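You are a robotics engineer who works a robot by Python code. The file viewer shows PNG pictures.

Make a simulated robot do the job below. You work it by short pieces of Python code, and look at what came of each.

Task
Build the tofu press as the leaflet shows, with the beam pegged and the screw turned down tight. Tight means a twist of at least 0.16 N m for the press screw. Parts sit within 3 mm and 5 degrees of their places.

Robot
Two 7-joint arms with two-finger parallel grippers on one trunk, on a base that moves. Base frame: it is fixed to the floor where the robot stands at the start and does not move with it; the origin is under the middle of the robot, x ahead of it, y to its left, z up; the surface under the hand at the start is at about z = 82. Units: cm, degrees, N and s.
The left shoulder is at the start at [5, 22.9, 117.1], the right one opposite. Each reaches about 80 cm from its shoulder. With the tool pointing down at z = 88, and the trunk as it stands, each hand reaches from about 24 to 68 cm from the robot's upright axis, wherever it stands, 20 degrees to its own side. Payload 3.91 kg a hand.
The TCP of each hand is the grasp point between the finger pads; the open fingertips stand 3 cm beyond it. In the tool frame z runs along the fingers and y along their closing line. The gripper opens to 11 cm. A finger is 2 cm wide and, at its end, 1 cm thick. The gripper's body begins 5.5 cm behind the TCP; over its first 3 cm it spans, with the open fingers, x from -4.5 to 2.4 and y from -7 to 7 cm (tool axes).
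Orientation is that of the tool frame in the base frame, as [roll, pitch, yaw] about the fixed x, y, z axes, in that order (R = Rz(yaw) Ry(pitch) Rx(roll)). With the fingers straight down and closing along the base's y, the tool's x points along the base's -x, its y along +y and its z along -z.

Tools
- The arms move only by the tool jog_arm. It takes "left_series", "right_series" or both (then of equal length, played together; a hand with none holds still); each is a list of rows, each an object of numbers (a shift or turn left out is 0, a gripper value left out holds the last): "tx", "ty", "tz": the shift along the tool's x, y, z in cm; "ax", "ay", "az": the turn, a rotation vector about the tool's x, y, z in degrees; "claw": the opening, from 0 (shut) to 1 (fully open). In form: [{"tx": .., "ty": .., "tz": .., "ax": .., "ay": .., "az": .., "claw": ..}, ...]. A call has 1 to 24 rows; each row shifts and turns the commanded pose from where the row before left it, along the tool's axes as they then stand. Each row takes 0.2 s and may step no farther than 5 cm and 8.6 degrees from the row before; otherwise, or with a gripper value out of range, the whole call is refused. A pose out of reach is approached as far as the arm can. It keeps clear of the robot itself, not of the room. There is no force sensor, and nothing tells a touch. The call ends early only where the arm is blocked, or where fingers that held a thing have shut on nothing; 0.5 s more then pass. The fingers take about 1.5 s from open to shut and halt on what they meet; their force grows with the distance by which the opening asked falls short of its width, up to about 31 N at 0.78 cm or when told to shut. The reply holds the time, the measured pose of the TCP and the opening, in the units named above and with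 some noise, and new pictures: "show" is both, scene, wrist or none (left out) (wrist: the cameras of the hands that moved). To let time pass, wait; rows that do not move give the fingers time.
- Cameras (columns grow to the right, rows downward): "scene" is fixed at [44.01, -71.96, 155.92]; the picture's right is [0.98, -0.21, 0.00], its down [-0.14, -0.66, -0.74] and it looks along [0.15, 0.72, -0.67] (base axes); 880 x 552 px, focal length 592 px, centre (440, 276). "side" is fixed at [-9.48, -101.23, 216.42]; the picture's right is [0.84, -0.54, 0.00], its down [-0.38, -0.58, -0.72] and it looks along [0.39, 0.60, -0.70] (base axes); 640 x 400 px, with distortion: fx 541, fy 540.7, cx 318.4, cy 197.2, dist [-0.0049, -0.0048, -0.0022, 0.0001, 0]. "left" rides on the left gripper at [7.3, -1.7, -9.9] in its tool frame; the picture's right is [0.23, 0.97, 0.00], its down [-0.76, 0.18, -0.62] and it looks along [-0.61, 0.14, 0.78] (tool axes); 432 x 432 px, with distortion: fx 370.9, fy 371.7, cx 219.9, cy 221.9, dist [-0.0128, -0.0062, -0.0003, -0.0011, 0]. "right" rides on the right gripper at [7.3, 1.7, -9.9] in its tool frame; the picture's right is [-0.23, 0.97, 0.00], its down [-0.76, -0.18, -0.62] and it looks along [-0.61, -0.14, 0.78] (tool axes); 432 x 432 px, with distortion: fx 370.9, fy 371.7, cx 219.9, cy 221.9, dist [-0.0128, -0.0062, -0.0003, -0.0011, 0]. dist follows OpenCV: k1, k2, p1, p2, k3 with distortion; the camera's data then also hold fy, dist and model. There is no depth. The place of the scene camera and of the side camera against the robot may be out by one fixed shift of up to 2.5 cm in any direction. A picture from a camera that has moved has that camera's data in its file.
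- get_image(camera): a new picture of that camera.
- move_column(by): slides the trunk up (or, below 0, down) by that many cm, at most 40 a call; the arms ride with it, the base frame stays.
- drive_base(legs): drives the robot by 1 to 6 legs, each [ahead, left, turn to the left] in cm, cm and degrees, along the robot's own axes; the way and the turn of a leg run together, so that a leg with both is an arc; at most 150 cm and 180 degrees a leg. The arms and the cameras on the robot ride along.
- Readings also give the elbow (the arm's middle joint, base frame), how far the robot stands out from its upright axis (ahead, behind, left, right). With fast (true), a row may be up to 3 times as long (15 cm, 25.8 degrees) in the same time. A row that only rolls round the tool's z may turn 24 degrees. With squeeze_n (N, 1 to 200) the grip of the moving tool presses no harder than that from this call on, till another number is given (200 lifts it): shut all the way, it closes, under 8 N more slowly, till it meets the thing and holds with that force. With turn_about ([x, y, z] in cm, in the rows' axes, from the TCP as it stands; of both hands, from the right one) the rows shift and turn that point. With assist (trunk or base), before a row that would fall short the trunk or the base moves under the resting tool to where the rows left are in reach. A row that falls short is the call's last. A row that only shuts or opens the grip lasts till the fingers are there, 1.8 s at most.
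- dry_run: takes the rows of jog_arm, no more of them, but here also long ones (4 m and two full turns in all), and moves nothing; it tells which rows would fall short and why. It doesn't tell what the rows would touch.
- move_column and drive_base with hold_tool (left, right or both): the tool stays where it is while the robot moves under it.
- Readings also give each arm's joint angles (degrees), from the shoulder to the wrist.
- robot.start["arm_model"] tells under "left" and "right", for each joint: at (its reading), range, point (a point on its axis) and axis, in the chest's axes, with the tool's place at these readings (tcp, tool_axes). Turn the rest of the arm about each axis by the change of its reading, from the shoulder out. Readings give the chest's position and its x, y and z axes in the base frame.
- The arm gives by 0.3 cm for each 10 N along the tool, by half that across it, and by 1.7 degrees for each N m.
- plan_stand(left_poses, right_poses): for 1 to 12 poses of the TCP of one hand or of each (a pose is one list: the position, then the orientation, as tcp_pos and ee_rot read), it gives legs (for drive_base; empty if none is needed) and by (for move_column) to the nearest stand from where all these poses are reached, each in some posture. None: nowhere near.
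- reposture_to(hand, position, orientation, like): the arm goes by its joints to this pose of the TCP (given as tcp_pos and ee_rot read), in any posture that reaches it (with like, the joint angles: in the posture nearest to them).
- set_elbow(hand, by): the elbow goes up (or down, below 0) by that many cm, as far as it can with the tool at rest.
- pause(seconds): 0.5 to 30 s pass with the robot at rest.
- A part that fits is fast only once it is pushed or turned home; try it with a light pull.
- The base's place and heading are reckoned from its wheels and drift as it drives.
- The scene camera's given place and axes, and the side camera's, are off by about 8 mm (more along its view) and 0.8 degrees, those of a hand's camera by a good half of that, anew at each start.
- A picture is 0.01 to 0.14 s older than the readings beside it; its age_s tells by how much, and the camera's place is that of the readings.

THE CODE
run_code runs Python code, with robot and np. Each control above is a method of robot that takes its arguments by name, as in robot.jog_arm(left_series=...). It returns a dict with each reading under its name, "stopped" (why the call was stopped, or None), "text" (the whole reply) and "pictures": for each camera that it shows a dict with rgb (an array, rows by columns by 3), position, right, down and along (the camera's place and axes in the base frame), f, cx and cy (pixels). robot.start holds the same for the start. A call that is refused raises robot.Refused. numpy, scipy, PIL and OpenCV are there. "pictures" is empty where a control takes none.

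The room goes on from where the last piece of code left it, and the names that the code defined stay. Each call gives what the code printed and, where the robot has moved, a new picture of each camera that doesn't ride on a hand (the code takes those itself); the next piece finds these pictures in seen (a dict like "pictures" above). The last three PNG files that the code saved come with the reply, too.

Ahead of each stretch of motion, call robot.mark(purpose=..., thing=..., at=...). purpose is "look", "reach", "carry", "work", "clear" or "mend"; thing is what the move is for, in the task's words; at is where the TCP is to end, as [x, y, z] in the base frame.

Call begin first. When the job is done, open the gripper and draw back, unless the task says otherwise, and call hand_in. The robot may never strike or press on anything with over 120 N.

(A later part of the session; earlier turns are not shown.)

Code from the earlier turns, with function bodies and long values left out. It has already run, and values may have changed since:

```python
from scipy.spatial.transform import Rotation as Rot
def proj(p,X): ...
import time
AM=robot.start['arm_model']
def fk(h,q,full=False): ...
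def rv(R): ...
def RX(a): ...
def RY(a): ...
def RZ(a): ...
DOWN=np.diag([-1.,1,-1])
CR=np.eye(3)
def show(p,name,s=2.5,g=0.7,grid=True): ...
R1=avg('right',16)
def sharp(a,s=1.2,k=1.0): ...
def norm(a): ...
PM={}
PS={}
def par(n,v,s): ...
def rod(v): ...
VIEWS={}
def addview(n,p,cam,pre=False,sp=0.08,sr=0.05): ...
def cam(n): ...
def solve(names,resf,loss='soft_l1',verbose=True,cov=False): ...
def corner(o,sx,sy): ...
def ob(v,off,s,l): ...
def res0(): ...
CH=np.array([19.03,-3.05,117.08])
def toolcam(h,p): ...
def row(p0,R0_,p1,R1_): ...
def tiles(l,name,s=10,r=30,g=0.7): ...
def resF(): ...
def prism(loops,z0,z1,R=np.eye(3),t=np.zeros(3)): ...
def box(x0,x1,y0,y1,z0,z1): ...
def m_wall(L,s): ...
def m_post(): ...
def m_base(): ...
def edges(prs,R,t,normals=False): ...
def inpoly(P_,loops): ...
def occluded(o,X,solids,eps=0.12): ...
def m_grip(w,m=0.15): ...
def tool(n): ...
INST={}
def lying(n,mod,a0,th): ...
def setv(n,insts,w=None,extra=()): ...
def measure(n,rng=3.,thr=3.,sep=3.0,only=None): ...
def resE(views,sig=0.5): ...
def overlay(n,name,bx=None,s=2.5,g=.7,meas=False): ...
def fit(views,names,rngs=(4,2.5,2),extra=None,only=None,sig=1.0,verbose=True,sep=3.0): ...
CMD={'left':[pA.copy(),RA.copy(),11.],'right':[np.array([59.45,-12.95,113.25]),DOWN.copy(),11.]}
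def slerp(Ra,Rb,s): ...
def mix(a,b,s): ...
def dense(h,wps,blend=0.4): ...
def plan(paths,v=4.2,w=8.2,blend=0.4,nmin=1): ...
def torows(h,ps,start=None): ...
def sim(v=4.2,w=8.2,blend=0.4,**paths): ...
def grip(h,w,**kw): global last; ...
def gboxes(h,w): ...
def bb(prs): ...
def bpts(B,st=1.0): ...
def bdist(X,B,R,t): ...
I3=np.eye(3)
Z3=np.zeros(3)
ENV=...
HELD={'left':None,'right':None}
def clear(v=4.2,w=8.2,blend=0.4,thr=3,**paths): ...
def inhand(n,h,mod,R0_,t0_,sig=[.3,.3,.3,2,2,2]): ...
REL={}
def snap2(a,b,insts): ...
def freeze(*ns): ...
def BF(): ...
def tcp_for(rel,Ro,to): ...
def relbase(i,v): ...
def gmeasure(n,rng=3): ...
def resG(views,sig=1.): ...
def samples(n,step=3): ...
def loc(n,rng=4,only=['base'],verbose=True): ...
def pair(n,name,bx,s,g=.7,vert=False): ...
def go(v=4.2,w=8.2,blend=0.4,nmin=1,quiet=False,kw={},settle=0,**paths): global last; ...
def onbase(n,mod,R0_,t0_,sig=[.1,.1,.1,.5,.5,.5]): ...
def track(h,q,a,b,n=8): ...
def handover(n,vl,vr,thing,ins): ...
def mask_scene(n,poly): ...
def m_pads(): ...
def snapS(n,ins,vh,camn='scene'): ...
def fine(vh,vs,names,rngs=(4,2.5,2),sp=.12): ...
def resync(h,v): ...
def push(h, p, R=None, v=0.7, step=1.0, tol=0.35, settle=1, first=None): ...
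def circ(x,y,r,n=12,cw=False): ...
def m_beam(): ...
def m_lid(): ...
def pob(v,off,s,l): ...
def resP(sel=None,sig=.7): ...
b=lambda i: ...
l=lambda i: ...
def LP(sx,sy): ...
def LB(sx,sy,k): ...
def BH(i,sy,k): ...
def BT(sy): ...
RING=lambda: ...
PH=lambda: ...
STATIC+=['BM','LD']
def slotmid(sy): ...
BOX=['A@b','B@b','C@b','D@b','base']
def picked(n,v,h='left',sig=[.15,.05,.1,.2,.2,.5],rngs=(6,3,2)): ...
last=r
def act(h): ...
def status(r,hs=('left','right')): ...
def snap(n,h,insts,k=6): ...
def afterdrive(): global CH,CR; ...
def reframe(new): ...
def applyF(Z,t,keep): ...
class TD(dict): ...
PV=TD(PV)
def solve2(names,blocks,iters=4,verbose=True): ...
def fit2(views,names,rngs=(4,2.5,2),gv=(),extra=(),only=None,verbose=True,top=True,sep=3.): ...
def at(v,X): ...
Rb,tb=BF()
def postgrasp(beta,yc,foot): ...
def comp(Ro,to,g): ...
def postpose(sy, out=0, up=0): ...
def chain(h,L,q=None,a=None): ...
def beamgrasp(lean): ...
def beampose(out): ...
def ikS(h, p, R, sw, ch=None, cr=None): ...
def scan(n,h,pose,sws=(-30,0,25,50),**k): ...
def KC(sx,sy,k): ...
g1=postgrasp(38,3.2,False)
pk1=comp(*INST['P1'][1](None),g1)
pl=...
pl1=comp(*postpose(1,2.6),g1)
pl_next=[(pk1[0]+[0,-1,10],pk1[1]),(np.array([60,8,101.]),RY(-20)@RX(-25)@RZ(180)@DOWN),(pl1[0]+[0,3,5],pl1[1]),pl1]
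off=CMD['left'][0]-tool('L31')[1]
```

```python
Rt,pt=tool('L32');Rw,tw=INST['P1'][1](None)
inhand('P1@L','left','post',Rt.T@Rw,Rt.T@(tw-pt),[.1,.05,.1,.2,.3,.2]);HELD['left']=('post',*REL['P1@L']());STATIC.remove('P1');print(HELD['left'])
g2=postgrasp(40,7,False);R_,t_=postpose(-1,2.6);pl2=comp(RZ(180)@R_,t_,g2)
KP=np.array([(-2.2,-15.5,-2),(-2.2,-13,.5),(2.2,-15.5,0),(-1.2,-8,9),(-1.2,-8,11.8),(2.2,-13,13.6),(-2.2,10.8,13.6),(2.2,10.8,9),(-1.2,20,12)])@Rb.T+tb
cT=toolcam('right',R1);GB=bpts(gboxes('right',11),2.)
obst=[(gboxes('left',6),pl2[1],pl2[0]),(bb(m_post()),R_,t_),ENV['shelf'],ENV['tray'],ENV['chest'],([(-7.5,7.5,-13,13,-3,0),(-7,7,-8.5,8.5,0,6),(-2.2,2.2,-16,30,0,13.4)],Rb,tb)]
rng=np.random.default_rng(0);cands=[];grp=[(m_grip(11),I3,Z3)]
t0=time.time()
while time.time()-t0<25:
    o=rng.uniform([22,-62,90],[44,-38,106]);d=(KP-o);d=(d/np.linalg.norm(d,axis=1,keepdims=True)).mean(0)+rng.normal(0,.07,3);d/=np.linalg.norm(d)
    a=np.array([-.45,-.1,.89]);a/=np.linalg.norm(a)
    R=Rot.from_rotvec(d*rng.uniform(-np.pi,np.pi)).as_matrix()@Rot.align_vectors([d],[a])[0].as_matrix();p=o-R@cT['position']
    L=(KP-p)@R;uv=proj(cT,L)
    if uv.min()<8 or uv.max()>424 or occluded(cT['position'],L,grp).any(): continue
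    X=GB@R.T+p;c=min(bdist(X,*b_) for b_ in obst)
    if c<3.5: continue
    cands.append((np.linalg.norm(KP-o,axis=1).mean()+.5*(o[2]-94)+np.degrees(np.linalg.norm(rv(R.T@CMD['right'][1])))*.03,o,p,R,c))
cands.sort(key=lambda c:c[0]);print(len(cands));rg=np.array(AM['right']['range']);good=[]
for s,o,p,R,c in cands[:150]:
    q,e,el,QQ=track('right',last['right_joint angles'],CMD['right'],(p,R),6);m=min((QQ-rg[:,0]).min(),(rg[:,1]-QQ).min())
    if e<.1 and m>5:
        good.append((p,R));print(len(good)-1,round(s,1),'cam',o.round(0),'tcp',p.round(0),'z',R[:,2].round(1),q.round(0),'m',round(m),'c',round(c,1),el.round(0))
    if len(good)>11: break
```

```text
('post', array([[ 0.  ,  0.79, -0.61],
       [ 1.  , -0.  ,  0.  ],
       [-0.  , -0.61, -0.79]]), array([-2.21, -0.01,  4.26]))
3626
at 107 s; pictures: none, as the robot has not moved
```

```python
S_=CH+CR@[5,-22.9,0];t0=time.time();good=[];k=0
for s,o,p,R,c in cands:
    W=p-19*R[:,2]
    if np.linalg.norm(W-S_)<27: continue
    k+=1;best=None
    for sw in(-35,0):
        r=ikS('right',p,R,sw)
        if r is None: continue
        q=r[0];m=min((q-rg[:,0]).min(),(rg[:,1]-q).min())
        if best is None or m>best[0]: best=(m,q,r[1])
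    if best and best[0]>8:
        good.append((p,R,best[1]));q,e,el,QQ=track('right',last['right_joint angles'],CMD['right'],(p,R),6)
        print(len(good)-1,round(s,1),'cam',o.round(0),'tcp',p.round(0),'z',R[:,2].round(1),best[1].round(0),'m',round(best[0]),'c',round(c,1),best[2].round(0),'| track',round(e,1),q.round(0))
    if len(good)>13 or time.time()-t0>80: break
print(k)
```

```text
0 32.0 cam [ 30. -51.  92.] tcp [ 40. -43.  94.] z [ 0.6  0.7 -0.4] [ 117.  121. -135.  115.  -42.   60.  106.] m 12 c 3.7 [  1. -51. 109.] | track 20.7 [ 155.  146. -137.  116.  -72.   92. -171.]
1 32.9 cam [ 29. -51.  92.] tcp [ 38. -43.  92.] z [ 0.7  0.5 -0.6] [-40.  30.  47. 128. -83.  77. 110.] m 16 c 4.5 [  0. -39.  96.] | track 28.4 [ 127.  139. -134.  128.  -75.   60. -171.]
2 32.9 cam [ 28. -50.  91.] tcp [ 37. -42.  93.] z [ 0.7  0.5 -0.5] [-42.  25.  48. 129. -80.  76. 107.] m 15 c 4.7 [ -1. -37.  96.] | track 29.2 [ 129.  146. -134.  130.  -75.   62. -171.]
3 33.1 cam [ 36. -57.  91.] tcp [ 43. -47.  92.] z [ 0.7  0.5 -0.4] [ 119.  122. -139.  114.  -44.   46.   52.] m 8 c 4.2 [  1. -50. 108.] | track 41.6 [ 148.  146. -141.  115.  -72.   67. -171.]
4 33.3 cam [ 32. -54.  92.] tcp [ 40. -45.  93.] z [ 0.6  0.6 -0.5] [ 113.  123. -131.  121.  -55.   51.   83.] m 16 c 4.1 [ -0. -50. 110.] | track 32.9 [ 139.  139. -137.  121.  -73.   70. -171.]
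5 33.6 cam [ 27. -50.  91.] tcp [ 37. -43.  94.] z [ 0.6  0.6 -0.4] [-40.  28.  49. 122. -70.  83. 112.] m 22 c 5.3 [ -0. -39.  96.] | track 24.0 [ 143.  146. -131.  125.  -74.   84. -171.]
6 33.9 cam [ 28. -52.  91.] tcp [ 37. -43.  92.] z [ 0.7  0.4 -0.5] [-43.  22.  49. 129. -83.  73.  87.] m 15 c 5.2 [ -2. -35.  96.] | track 36.7 [ 121.  144. -135.  131.  -73.   49. -171.]
7 34.0 cam [ 32. -52.  96.] tcp [ 41. -44.  95.] z [ 0.5  0.6 -0.6] [ 111.  115. -124.  121.  -58.   59.  115.] m 23 c 3.8 [  3. -53. 112.] | track 23.1 [ 134.  124. -136.  121.  -69.   71. -171.]
8 34.0 cam [ 30. -51.  95.] tcp [ 40. -44.  96.] z [ 0.5  0.8 -0.5] [ 149.  138. -138.  115.  -66.   90.  137.] m 9 c 3.9 [  5. -46.  97.] | track 17.2 [ 155.  143. -138.  115.  -69.   95. -171.]
9 34.2 cam [ 28. -51.  93.] tcp [ 38. -44.  95.] z [ 0.5  0.8 -0.3] [ 118.  122. -135.  111.  -36.   68.  115.] m 12 c 4.9 [  1. -50. 109.] | track 15.3 [ 161.  146. -132.  113.  -71.  104. -171.]
10 34.2 cam [ 32. -55.  91.] tcp [ 39. -45.  92.] z [ 0.5  0.7 -0.5] [ 116.  121. -133.  115.  -51.   62.   79.] m 14 c 4.4 [  1. -51. 109.] | track 33.4 [ 148.  142. -138.  115.  -72.   87. -171.]
11 34.2 cam [ 28. -51.  92.] tcp [ 37. -43.  93.] z [ 0.7  0.5 -0.5] [-42.  27.  50. 128. -80.  80. 101.] m 16 c 5.0 [ -1. -38.  96.] | track 31.2 [ 129.  145. -132.  129.  -74.   66. -171.]
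12 34.4 cam [ 29. -50.  95.] tcp [ 39. -43.  96.] z [ 0.4  0.8 -0.4] [ 150.  139. -139.  114.  -64.   91.  145.] m 8 c 3.9 [  5. -45.  97.] | track 14.3 [ 157.  145. -137.  114.  -69.   98. -171.]
13 34.4 cam [ 29. -53.  92.] tcp [ 38. -45.  93.] z [ 0.5  0.7 -0.5] [ 115.  122. -131.  115.  -47.   63.  101.] m 16 c 5.5 [  0. -50. 110.] | track 24.6 [ 150.  146. -135.  115.  -72.   92. -171.]
33
at 107 s; pictures: none, as the robot has not moved
```

```python
pO,RO,qO=good[4];q0=np.array(last['right_joint angles'])
def jl(h,q0,q1,s):
    p,R=fk(h,q0+(q1-q0)*s);return CR@p+CH,CR@R
for s in(.25,.5,.75): print(jl('right',q0,qO,s)[0],jl('right',q0,qO,s)[1][:,2])
pr_=[(np.array(p_),jl('right',q0,qO,s)[1],w_) for p_,s,w_ in [([54,-42,103.],.25,7),([47,-42,101.],.5,8),([42,-43,97.],.75,10)]]+[(pO,RO,11)]
clear(right=pr_,thr=6);sim(right=pr_)
```

```text
[ 54.93 -47.33 100.59] [ 0.42  0.14 -0.9 ]
[ 48.64 -48.21  96.92] [ 0.41  0.32 -0.86]
[ 43.54 -47.04  94.34] [ 0.48  0.48 -0.73]
clearance {('right', 'shelf'): (4.02, '9/76')}
rows 39
right end [  74.  113. -109.  121.  -27.   37.   60.] min [  74.   70. -109.  112.  -99.   37. -143.] max [104. 113. -93. 129. -27.  70.  60.] err 0.0 elbow [  2.99 -53.02 119.3 ]
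every row is in reach
at 107 s; pictures: scene, side
```

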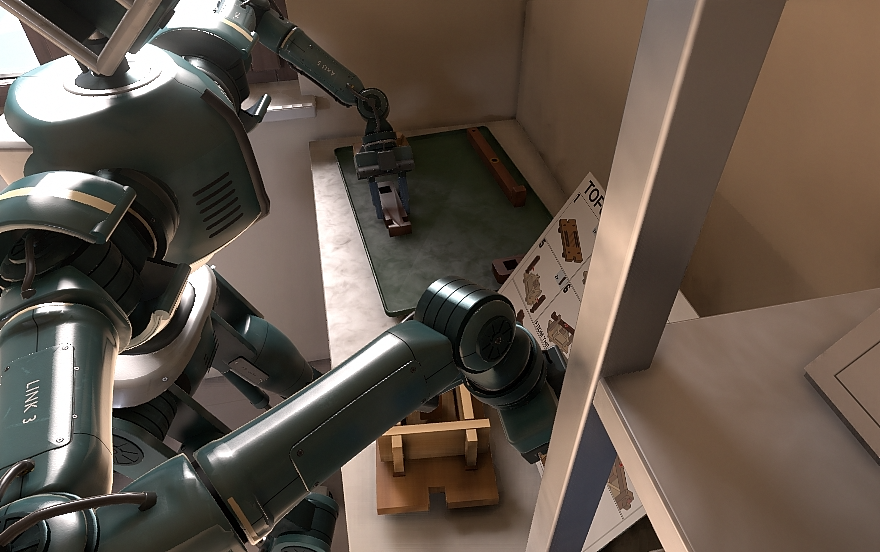

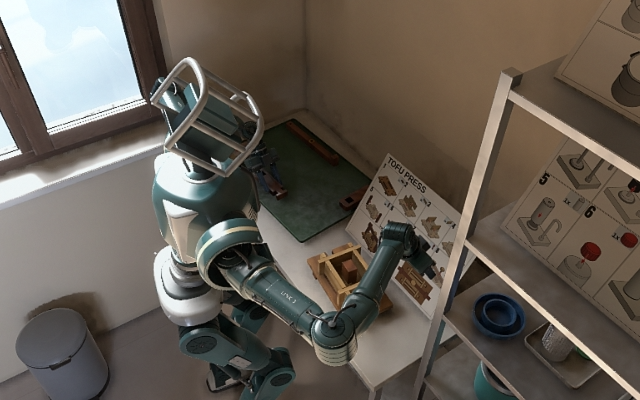

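```python
robot.mark(purpose='look',thing='posts and their notches',at=pO.tolist())
go(right=pr_,w=14,kw=dict(fast=True))
p1,R1_=tcp_for(REL['P1@L'](),*postpose(1,2.7))
pl=[(CMD['left'][0]+[1,-2,10],None),(np.array([62,8,101.]),RY(-15)@RX(-25)@RZ(180)@DOWN),(p1+Rb@[0,3,4],R1_),(p1,R1_)]
clear(left=pl);sim(left=pl)
```

```text
right p [ 40.08 -44.79  92.81] err [ 0.06 -0.03 -0.13] fk err [-0.05 -0.05 -0.1 ] rot err [0.41 0.12 0.06] w 10.94 
   q [88.4, 115.0, -118.2, 120.6, -36.6, 40.6, 68.4] elbow [1.67, -52.03, 116.22]
t 112.4 chest [19.08, -3.17, 117.07] stopped None
clearance {('left:held', 'tray'): (-0.05, '54/54'), ('left', 'tray'): (1.16, '1/54'), ('left:held', 'base'): (0.52, '54/54'), ('left', 'base'): (2.55, '54/54')}
rows 28
left end [  71.   46. -101.  119. -102.   25.  -15.] min [  71.   46. -118.  119. -105.   25.  -17.] max [ 93. 103. -94. 134. -65.  60. 113.] err 0.0 elbow [ 54.41  33.94 109.23]
every row is in reach
at 112 s; pictures: scene, side
```

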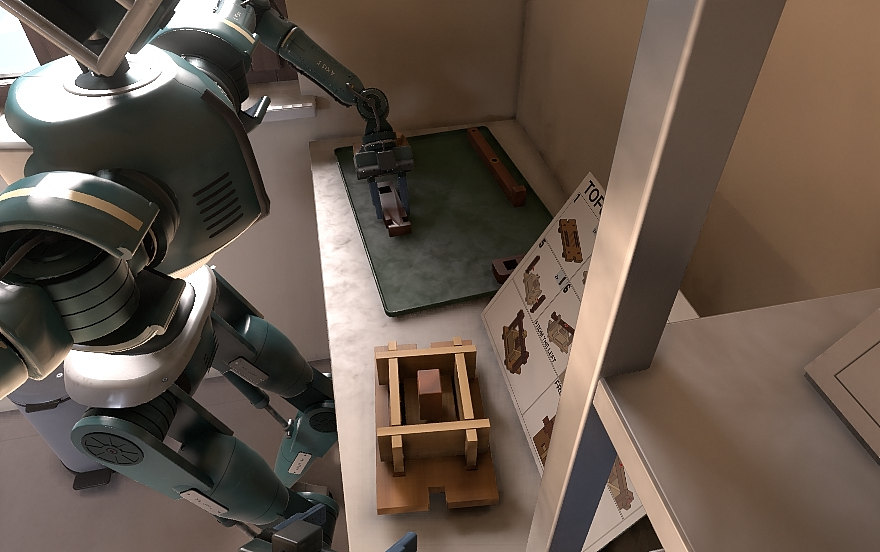

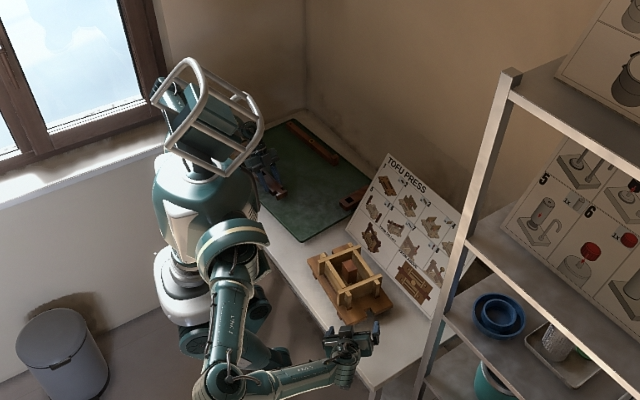

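```python
snap('R33','right',BOX+['BM','P2'],12);PS['v_R33'][:3]=.15
fit2(['R33'],['v_R33'],rngs=(6,3,2),only=BOX)
PM['bn']=PV['bn'].copy();PS['bn']=np.array([.2,.001,.001])
fit2(['R33'],['v_R33','bn'],rngs=(3,2),only=BOX,top=False)
fit2(['L5','L7','S0'],['bn'],rngs=(2.5,2),only=['base'],top=False)
overlay('R33','a.png',s=3)
```

```text
v_R33 [ 0.05 -0.07 -0.03  0.03  0.05  0.07] +- [0.03 0.03 0.02 0.04 0.04 0.04]
{'R33': (420, 0.27)}
v_R33 [ 0.03 -0.12 -0.02 -0.01  0.04  0.08] +- [0.02 0.03 0.02 0.04 0.04 0.04]
bn [1.61 2.11 2.18] +- [0.01 0.   0.  ]
{'R33': (590, 0.32)}
bn [1.6  2.11 2.18] +- [0.02 0.   0.  ]
{'L5': (255, 0.66), 'L7': (206, 0.77), 'S0': (340, 0.26)}
at 112 s; pictures: a.png
```

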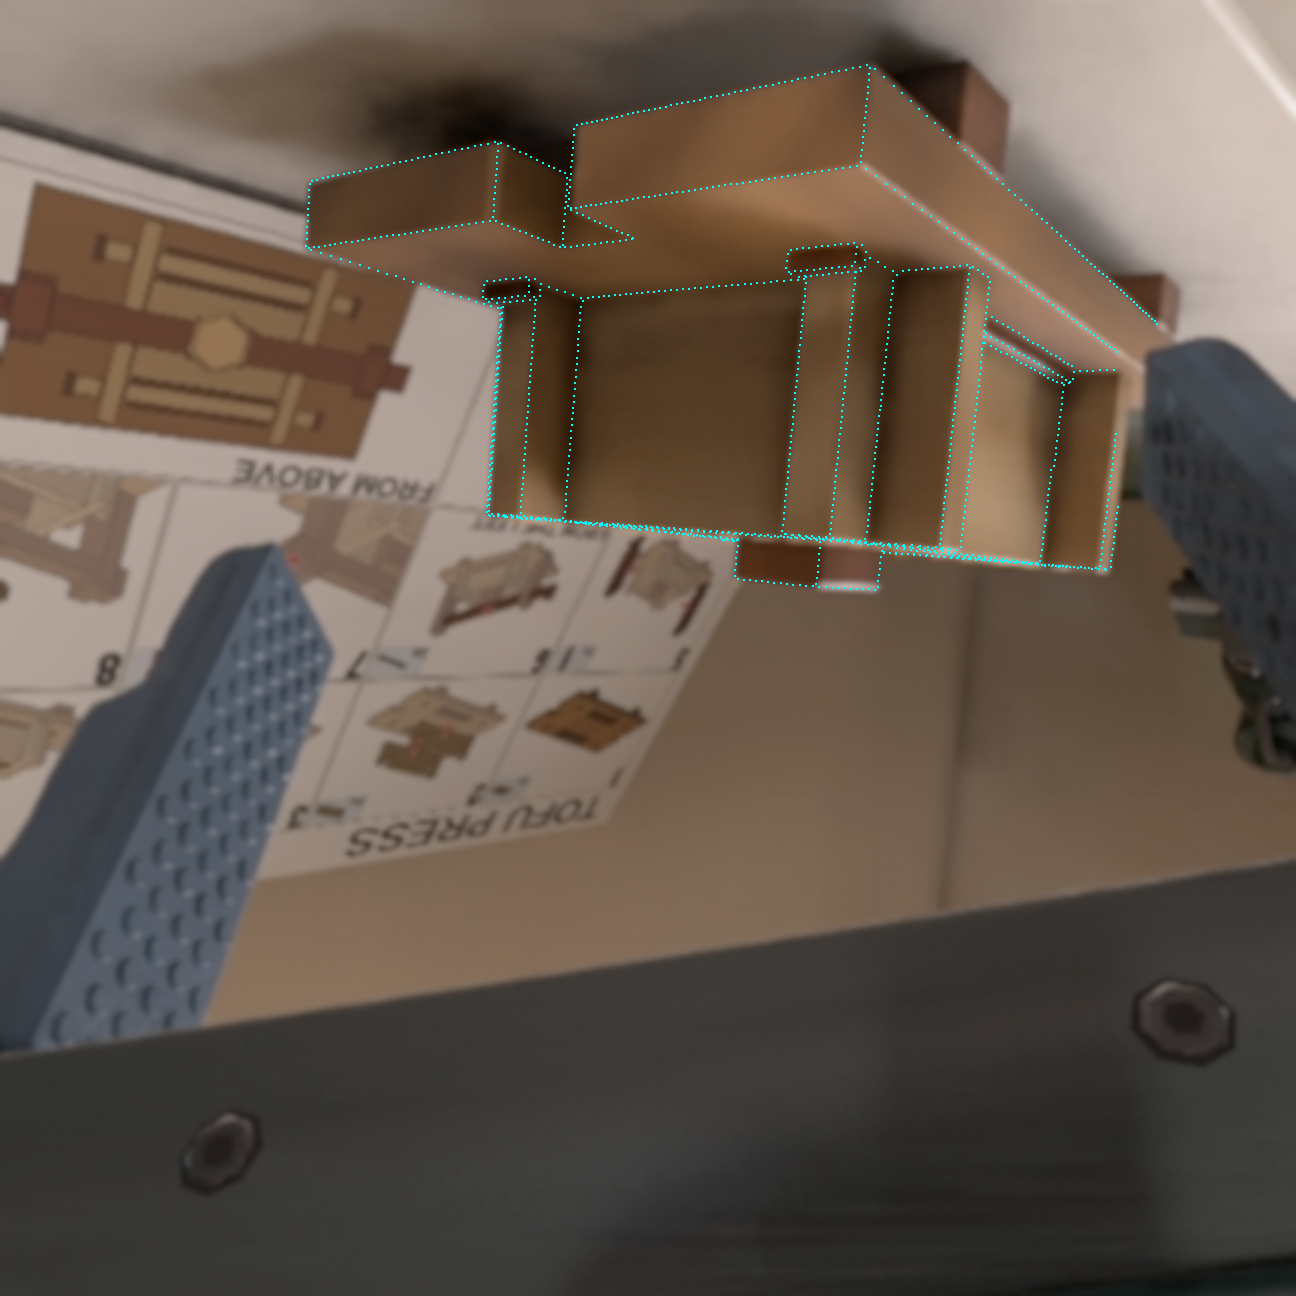

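```python
p1,R1_=tcp_for(REL['P1@L'](),*postpose(1,2.7,0.1))
pl=[(CMD['left'][0]+[1,-2,10],None),(np.array([62,8,101.]),RY(-15)@RX(-25)@RZ(180)@DOWN),(p1+Rb@[0,2.5,4],R1_)]
robot.mark(purpose='carry',thing='first post',at=(p1+Rb@[0,-2.7,0]).tolist())
go(left=pl,w=8.55)
go(left=[(p1+Rb@[0,1,0],),(p1,)],v=1.5,settle=1)
ins=BOX+['P1@L']
snap2('L34','R34',ins);snapS('S34',ins,'L34');print(relbase('P1@L','L34'))
overlay('L34','a.png');pair('R34','b.png',(280,170,400,290),6);pair('S34','c.png',(380,260,470,370),7)
```

```text
left p [54.51 -7.35 93.54] err [-0.1   0.03 -0.08] fk err [-0.07  0.03  0.11] rot err [-0.27 -0.17  0.17] w 4.33 
   q [88.3, 49.9, -113.1, 124.9, -90.2, 19.5, -18.8] elbow [54.17, 35.69, 115.66]
t 118.5 chest [19.01, -2.96, 117.02] stopped None
left p [54.36 -9.87 89.49] err [ 0.05 -0.   -0.13] fk err [-0.02  0.02 -0.14] rot err [-0.07 -0.13  0.19] w 4.33 
   q [82.0, 43.2, -113.8, 119.4, -102.9, 16.0, -9.5] elbow [55.95, 32.81, 113.01]
t 120.0 chest [18.97, -3.03, 117.15] stopped None
(array([ 0.01, 14.65, -0.02]), array([ 0.04, -0.16,  0.13]))
at 120 s; pictures: scene, side, a.png, b.png, c.png
```

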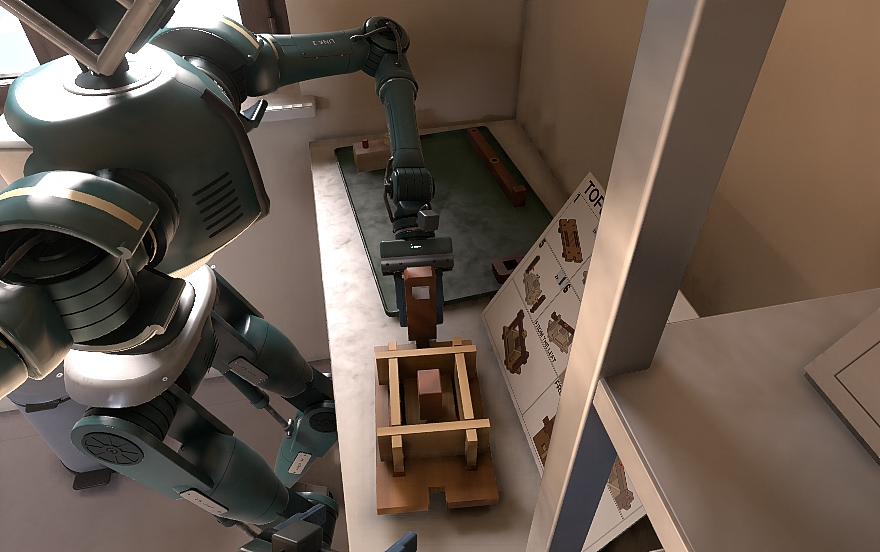

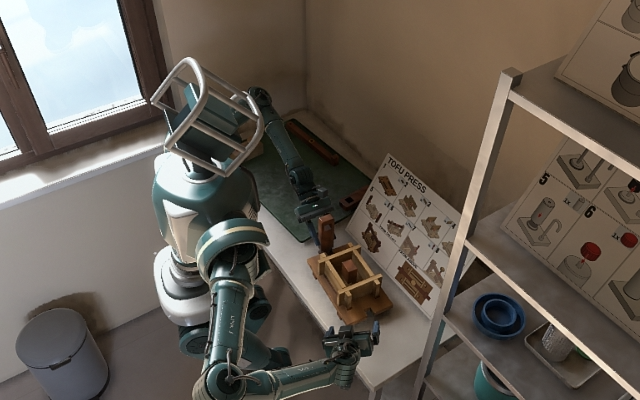

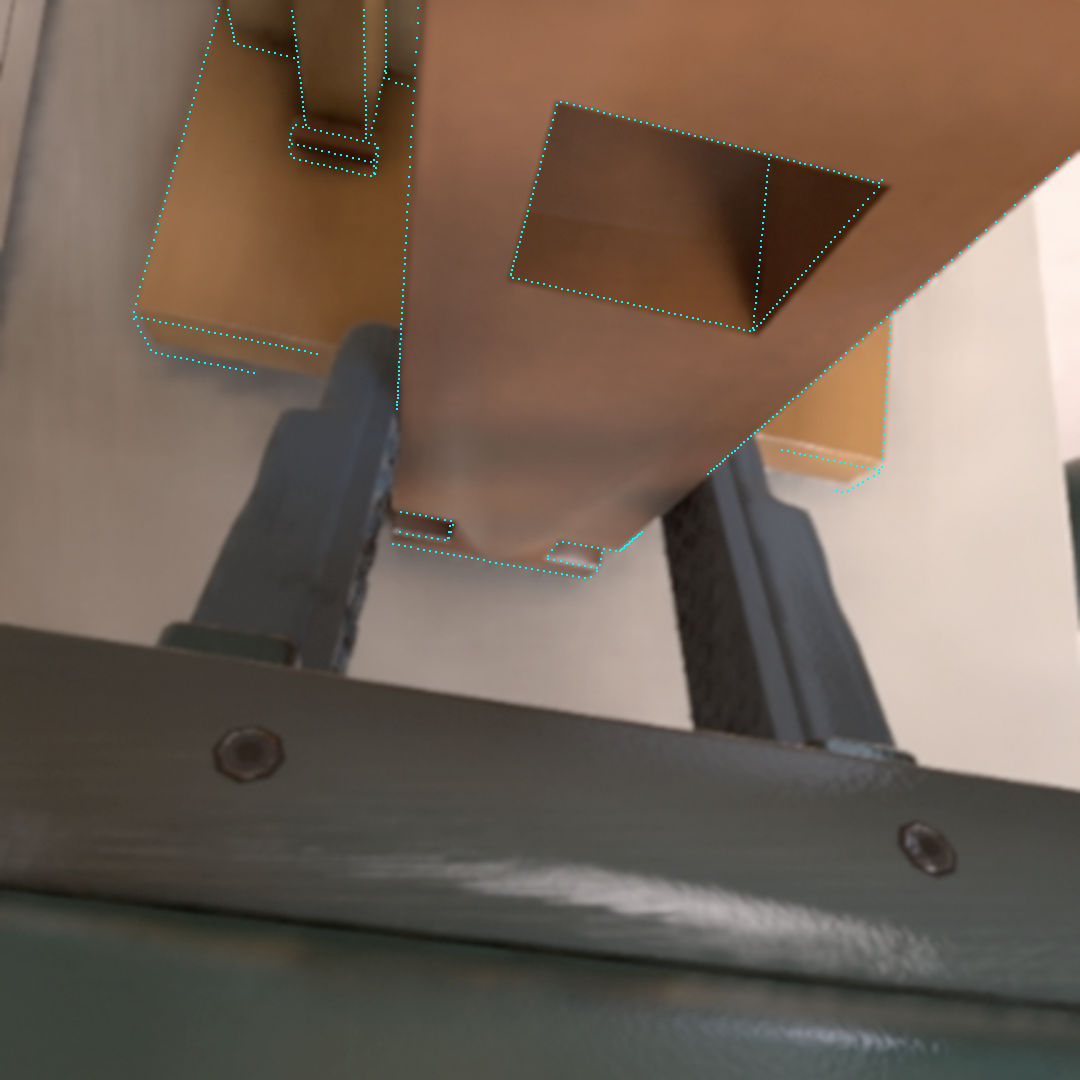

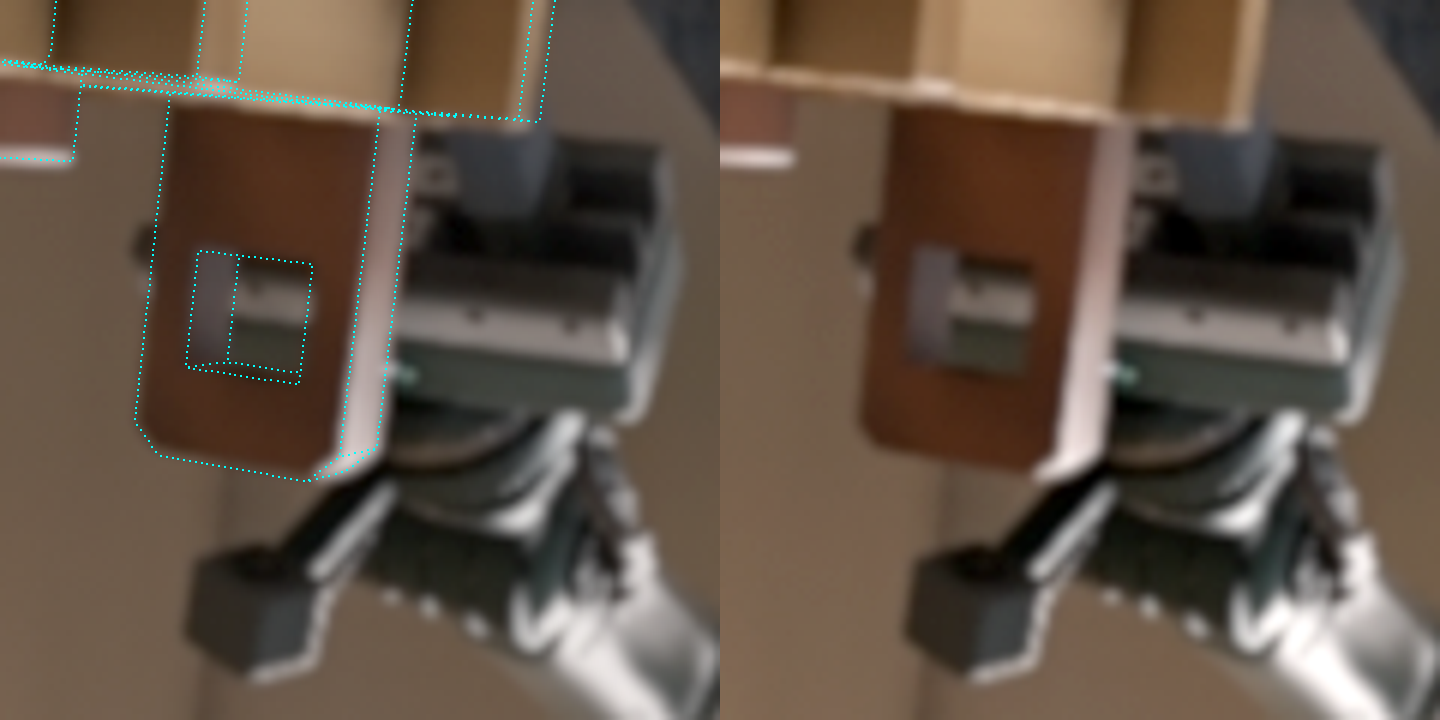

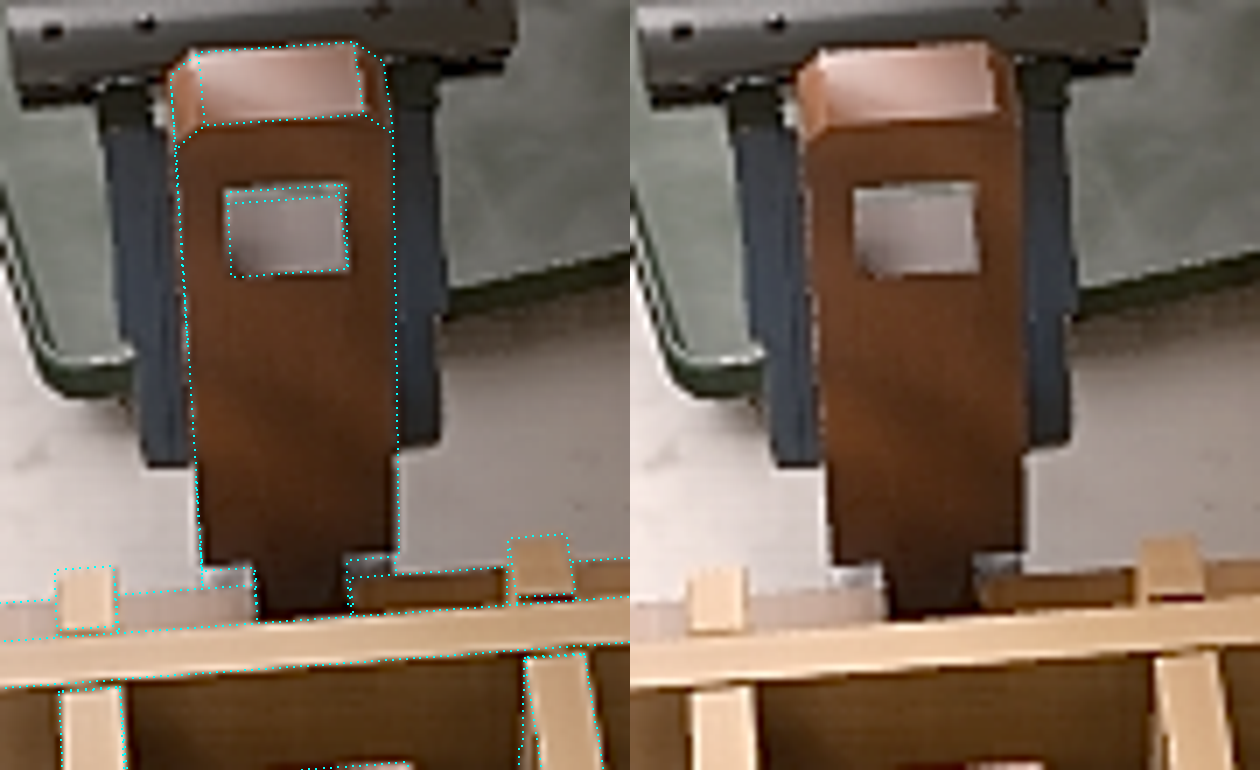

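```python
for n in('L34','R34'): PS['v_'+n][:3]=.15
VIEWS['L32']['insts']=['P1@L','P2'];VIEWS['R34']['extra']=[];VIEWS['S34']['extra']=[];VIEWS['L26']['insts'].append('P1')
fit2(['L34','R34'],['v_L34','v_R34'],rngs=(6,3),only=BOX,verbose=False)
PM['pd']=np.array([4.4,2.2,2.0,1.7,1.1,13.3,10.25,2.45,2.45,.6]);PS['pd']=np.array([.02,.05,.05,.1,.1,.2,.2,.1,.1,.1])
fit2(['L34','R34','S34','S0','L0','L1','L2','L31','L32','R13','L26'],['v_L34','v_R34','v_L31','v_L0','P1@L','pd','P1'],rngs=(3,2,2),only=BOX+['P1@L','P1'],top=False)
print(relbase('P1@L','L34'))
overlay('L34','a.png');pair('R34','b.png',(280,170,400,290),6)
```

```text
v_L34 [-0.01  0.19 -0.03 -0.02 -0.11 -0.09] +- [0.02 0.02 0.02 0.05 0.04 0.04]
v_R34 [-0.02 -0.1   0.02 -0.07  0.01  0.14] +- [0.02 0.02 0.02 0.04 0.04 0.03]
v_L31 [-0.12 -0.08 -0.11 -0.01 -0.    0.09] +- [0.02 0.04 0.02 0.03 0.05 0.04]
v_L0 [-0.08  0.08 -0.08  0.02  0.05  0.02] +- [0.06 0.05 0.06 0.05 0.04 0.05]
P1@L [-0.01  0.01  0.04  0.23  0.05 -0.08] +- [0.02 0.01 0.02 0.08 0.04 0.07]
pd [ 4.38  2.21  2.    1.69  1.12 13.31 10.26  2.5   2.5   0.56] +- [0.01 0.01 0.03 0.03 0.03 0.03 0.03 0.01 0.01 0.04]
P1 [54.98 19.8   4.59] +- [0.01 0.03 0.05]
{'L34': (558, 0.38), 'R34': (693, 0.3), 'S34': (592, 0.27), 'S0': (397, 0.25), 'L0': (132, 0.31), 'L1': (190, 0.23), 'L2': (191, 0.31), 'L31': (330, 0.26), 'L32': (347, 0.57), 'R13': (61, 0.24), 'L26': (38, 0.45)}
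(array([-0.01, 14.82, -0.08]), array([-0.01, -0.36,  0.26]))
at 120 s; pictures: a.png, b.png
```

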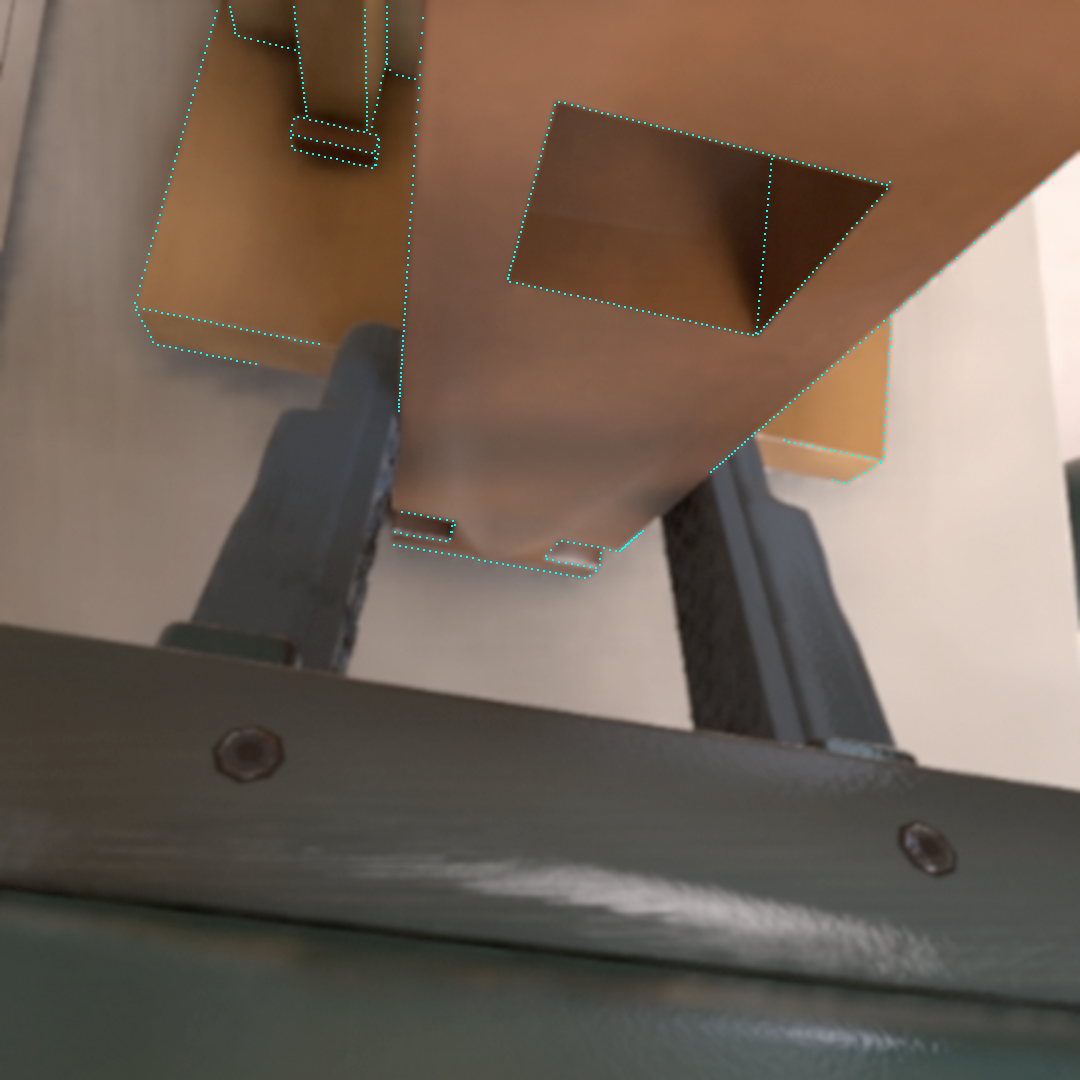

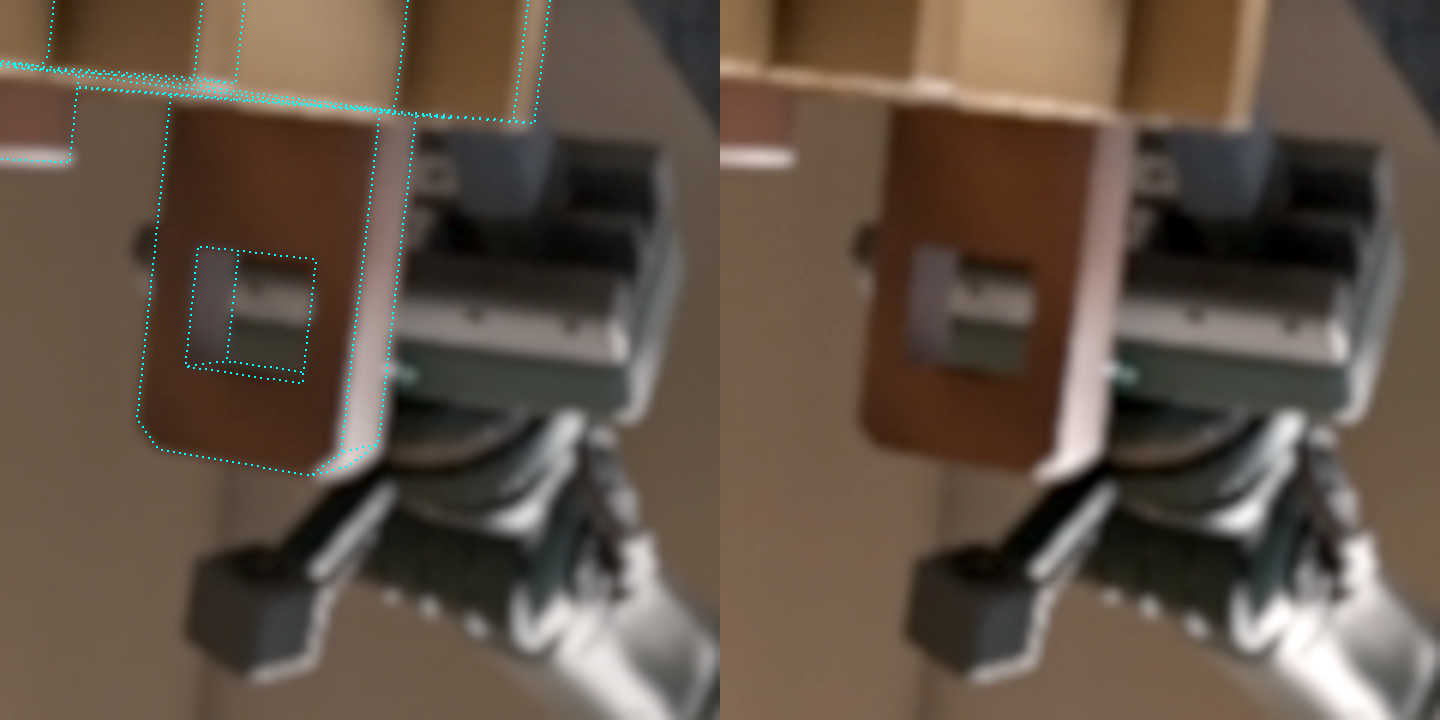

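```python
def look3(k,obj,ins=None,names=(),rngs=(4,2),verbose=False):
    ins=(BOX if ins is None else ins)+[obj];L,R,S=f'L{k}',f'R{k}',f'S{k}'
    snap2(L,R,ins);snap(S,'scene',ins,8);VIEWS[S]['other']=lambda:tool(L);VIEWS[R]['extra']=[]
    for n,c in((L,'left'),(R,'right')):
        PS['v_'+n][:3]=.15
        if c in LASTV: PV['v_'+n][:3]=LASTV[c]
    fit2([L,R,S],['v_'+L,'v_'+R]+list(names),rngs=rngs,top=False,verbose=verbose)
    LASTV['left']=PV['v_'+L][:3].copy();LASTV['right']=PV['v_'+R][:3].copy()
    r=relbase(obj,L);print(k,r,{n:round(float(np.median(abs(resE([n],1))))*1.48,2) for n in(L,R,S)});return r
LASTV={'left':PV['v_L34'][:3].copy(),'right':PV['v_R34'][:3].copy()}
def nudge(d,a=(0,0,0),about=None,h='left',v=.5,settle=2,quiet=False):
    Rb,tb=BF();Q=Rb@rod(a)@Rb.T;p,R,_=CMD[h];c=p if about is None else about
    return go(**{h:[(c+Q@(p-c)+Rb@np.array(d,float),Q@R)]},v=v,settle=settle,quiet=quiet)
nudge([0,-.52,.12],[0,.3,-.2],about=INST['P1@L'][1]('L34')[1])
look3(35,'P1@L')
```

```text
left p [ 54.22 -10.39  89.65] err [-0.06 -0.   -0.09] fk err [ 0.01  0.01 -0.13] rot err [0.05 0.05 0.46] w 4.33 
   q [82.0, 42.2, -113.3, 118.9, -102.6, 16.5, -8.7] elbow [56.63, 32.19, 113.05]
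t 121.0 chest [18.97, -3.03, 117.15] stopped None
35 (array([-0.01, 14.24,  0.05]), array([-0.04,  0.17,  0.27])) {'L35': 0.35, 'R35': 0.31, 'S35': 0.27}
at 121 s; pictures: scene, side
```

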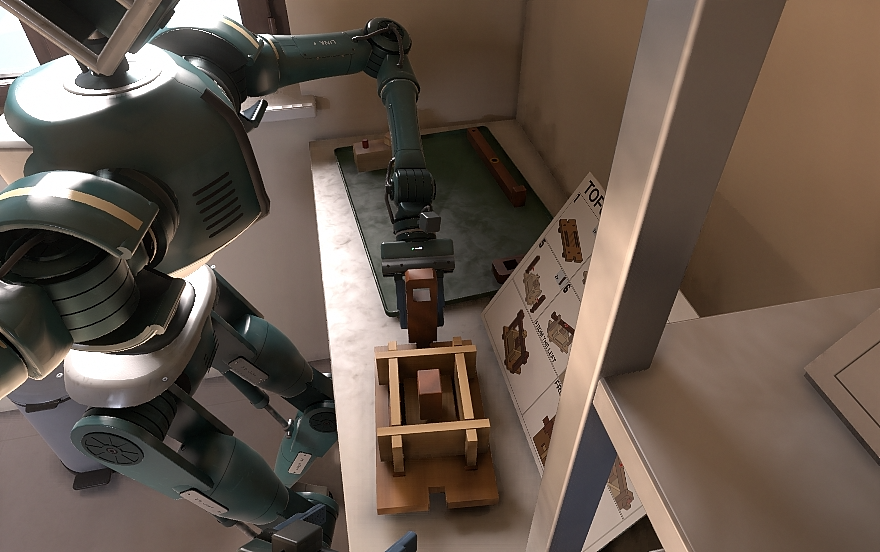

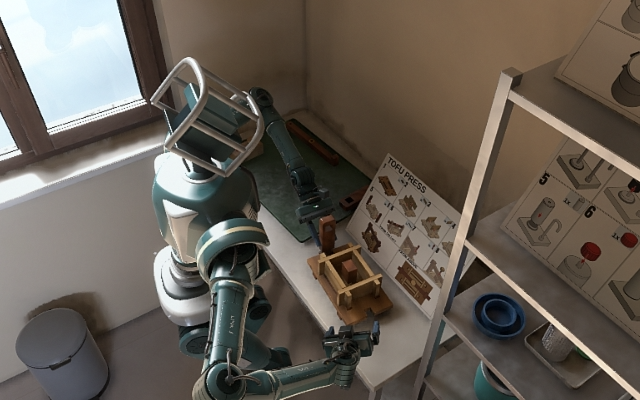

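```python
robot.mark(purpose='work',thing='first post',at=(CMD['left'][0]+Rb@[0,-2.3,0]).tolist())
nudge([0,-.55,0],v=.3)
def basemoved(n):
    sv=(PV['base'].copy(),PM['base'].copy(),PS['base'].copy());PM['base']=PV['base'].copy();PS['base']=np.array([.5,.5,.001,1])
    fit2([n],['base'],rngs=(4,2),only=BOX,top=False,verbose=False);d=PV['base']-sv[0];PV['base'],PM['base'],PS['base']=sv;return d
look3(36,'P1@L');print(basemoved('S35'),basemoved('S36'))
pair('S36','c.png',(380,260,470,370),7)
```

```text
left p [ 54.11 -10.88  89.75] err [-0.1   0.05  0.01] fk err [-0.08  0.05 -0.12] rot err [-0.04  0.06  0.36] w 4.33 
   q [81.3, 41.4, -112.4, 118.7, -104.5, 17.2, -6.6] elbow [56.39, 31.84, 112.54]
t 122.3 chest [18.97, -3.04, 117.15] stopped None
36 (array([-0.07, 13.8 ,  0.09]), array([-0.02,  0.17,  0.41])) {'L36': 0.37, 'R36': 0.4, 'S36': 0.87}
[ 0.01 -0.    0.    0.03] [-0.02 -0.34  0.    0.16]
at 122 s; pictures: scene, side, c.png
```

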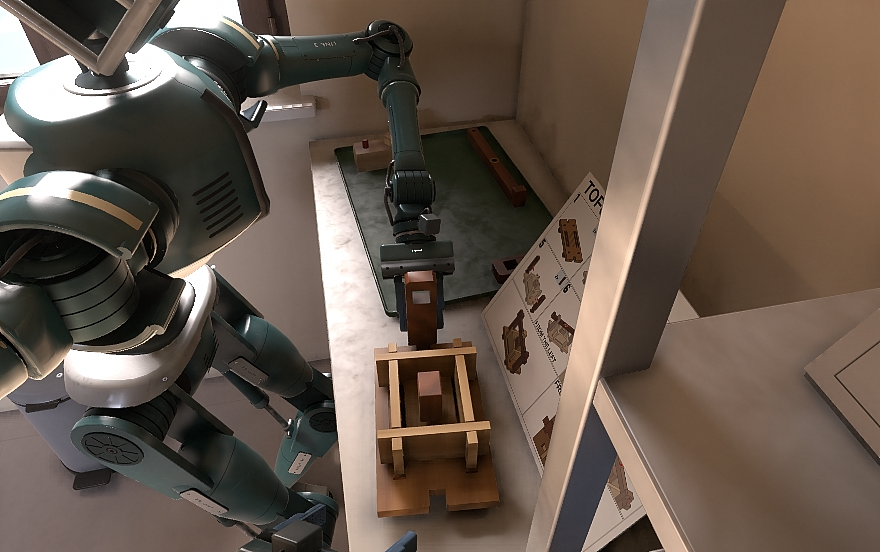

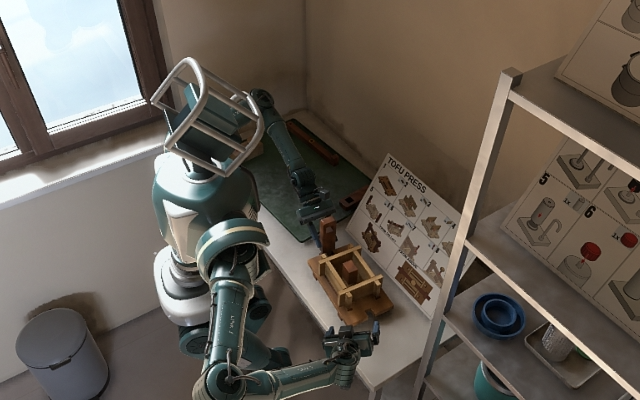

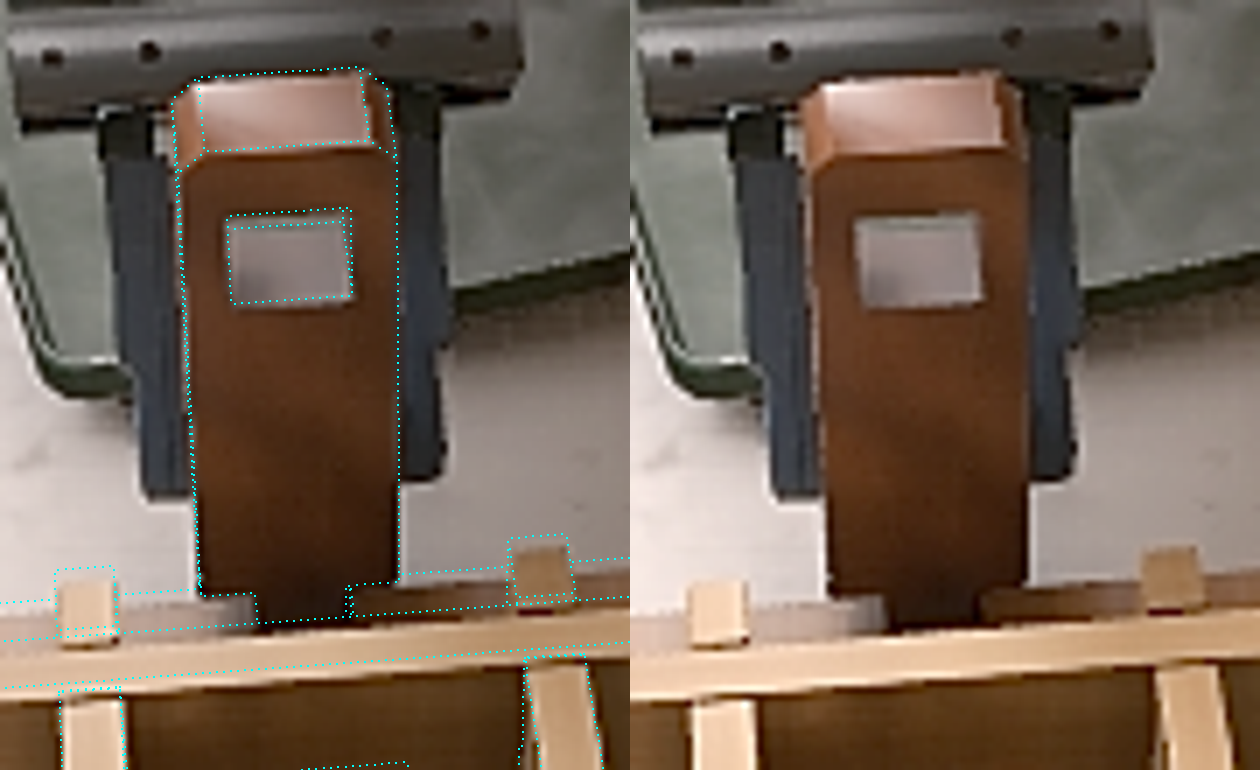

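```python
import inspect
d=basemoved('S36');print(d);BASE0=PV['base'].copy()
PV['base']=PV['base']+d;PM['base']=PV['base'].copy();Rb,tb=BF()
LASTV['left']=np.array([0,.19,-.03]);LASTV['right']=np.array([-.02,-.1,.02])
r=look3(37,'P1@L');print(LASTV)
overlay('L37','a.png',s=2.3);overlay('R37','b.png',s=2.3)
u,v=proj(cam('S37'),tb+Rb@[0,13,0]);print(u,v)
pair('S37','c.png',(int(u)-70,int(v)-110,int(u)+70,int(v)+50),5)
```

```text
[-0.02 -0.34  0.    0.16]
37 (array([-0.07, 14.03,  0.09]), array([0.01, 0.19, 0.17])) {'L37': 0.33, 'R37': 0.3, 'S37': 0.26}
{'left': array([-0.02,  0.12,  0.  ]), 'right': array([ 0.03, -0.12,  0.02])}
422.71277955833324 344.2467131499356
at 122 s; pictures: a.png, b.png, c.png
```

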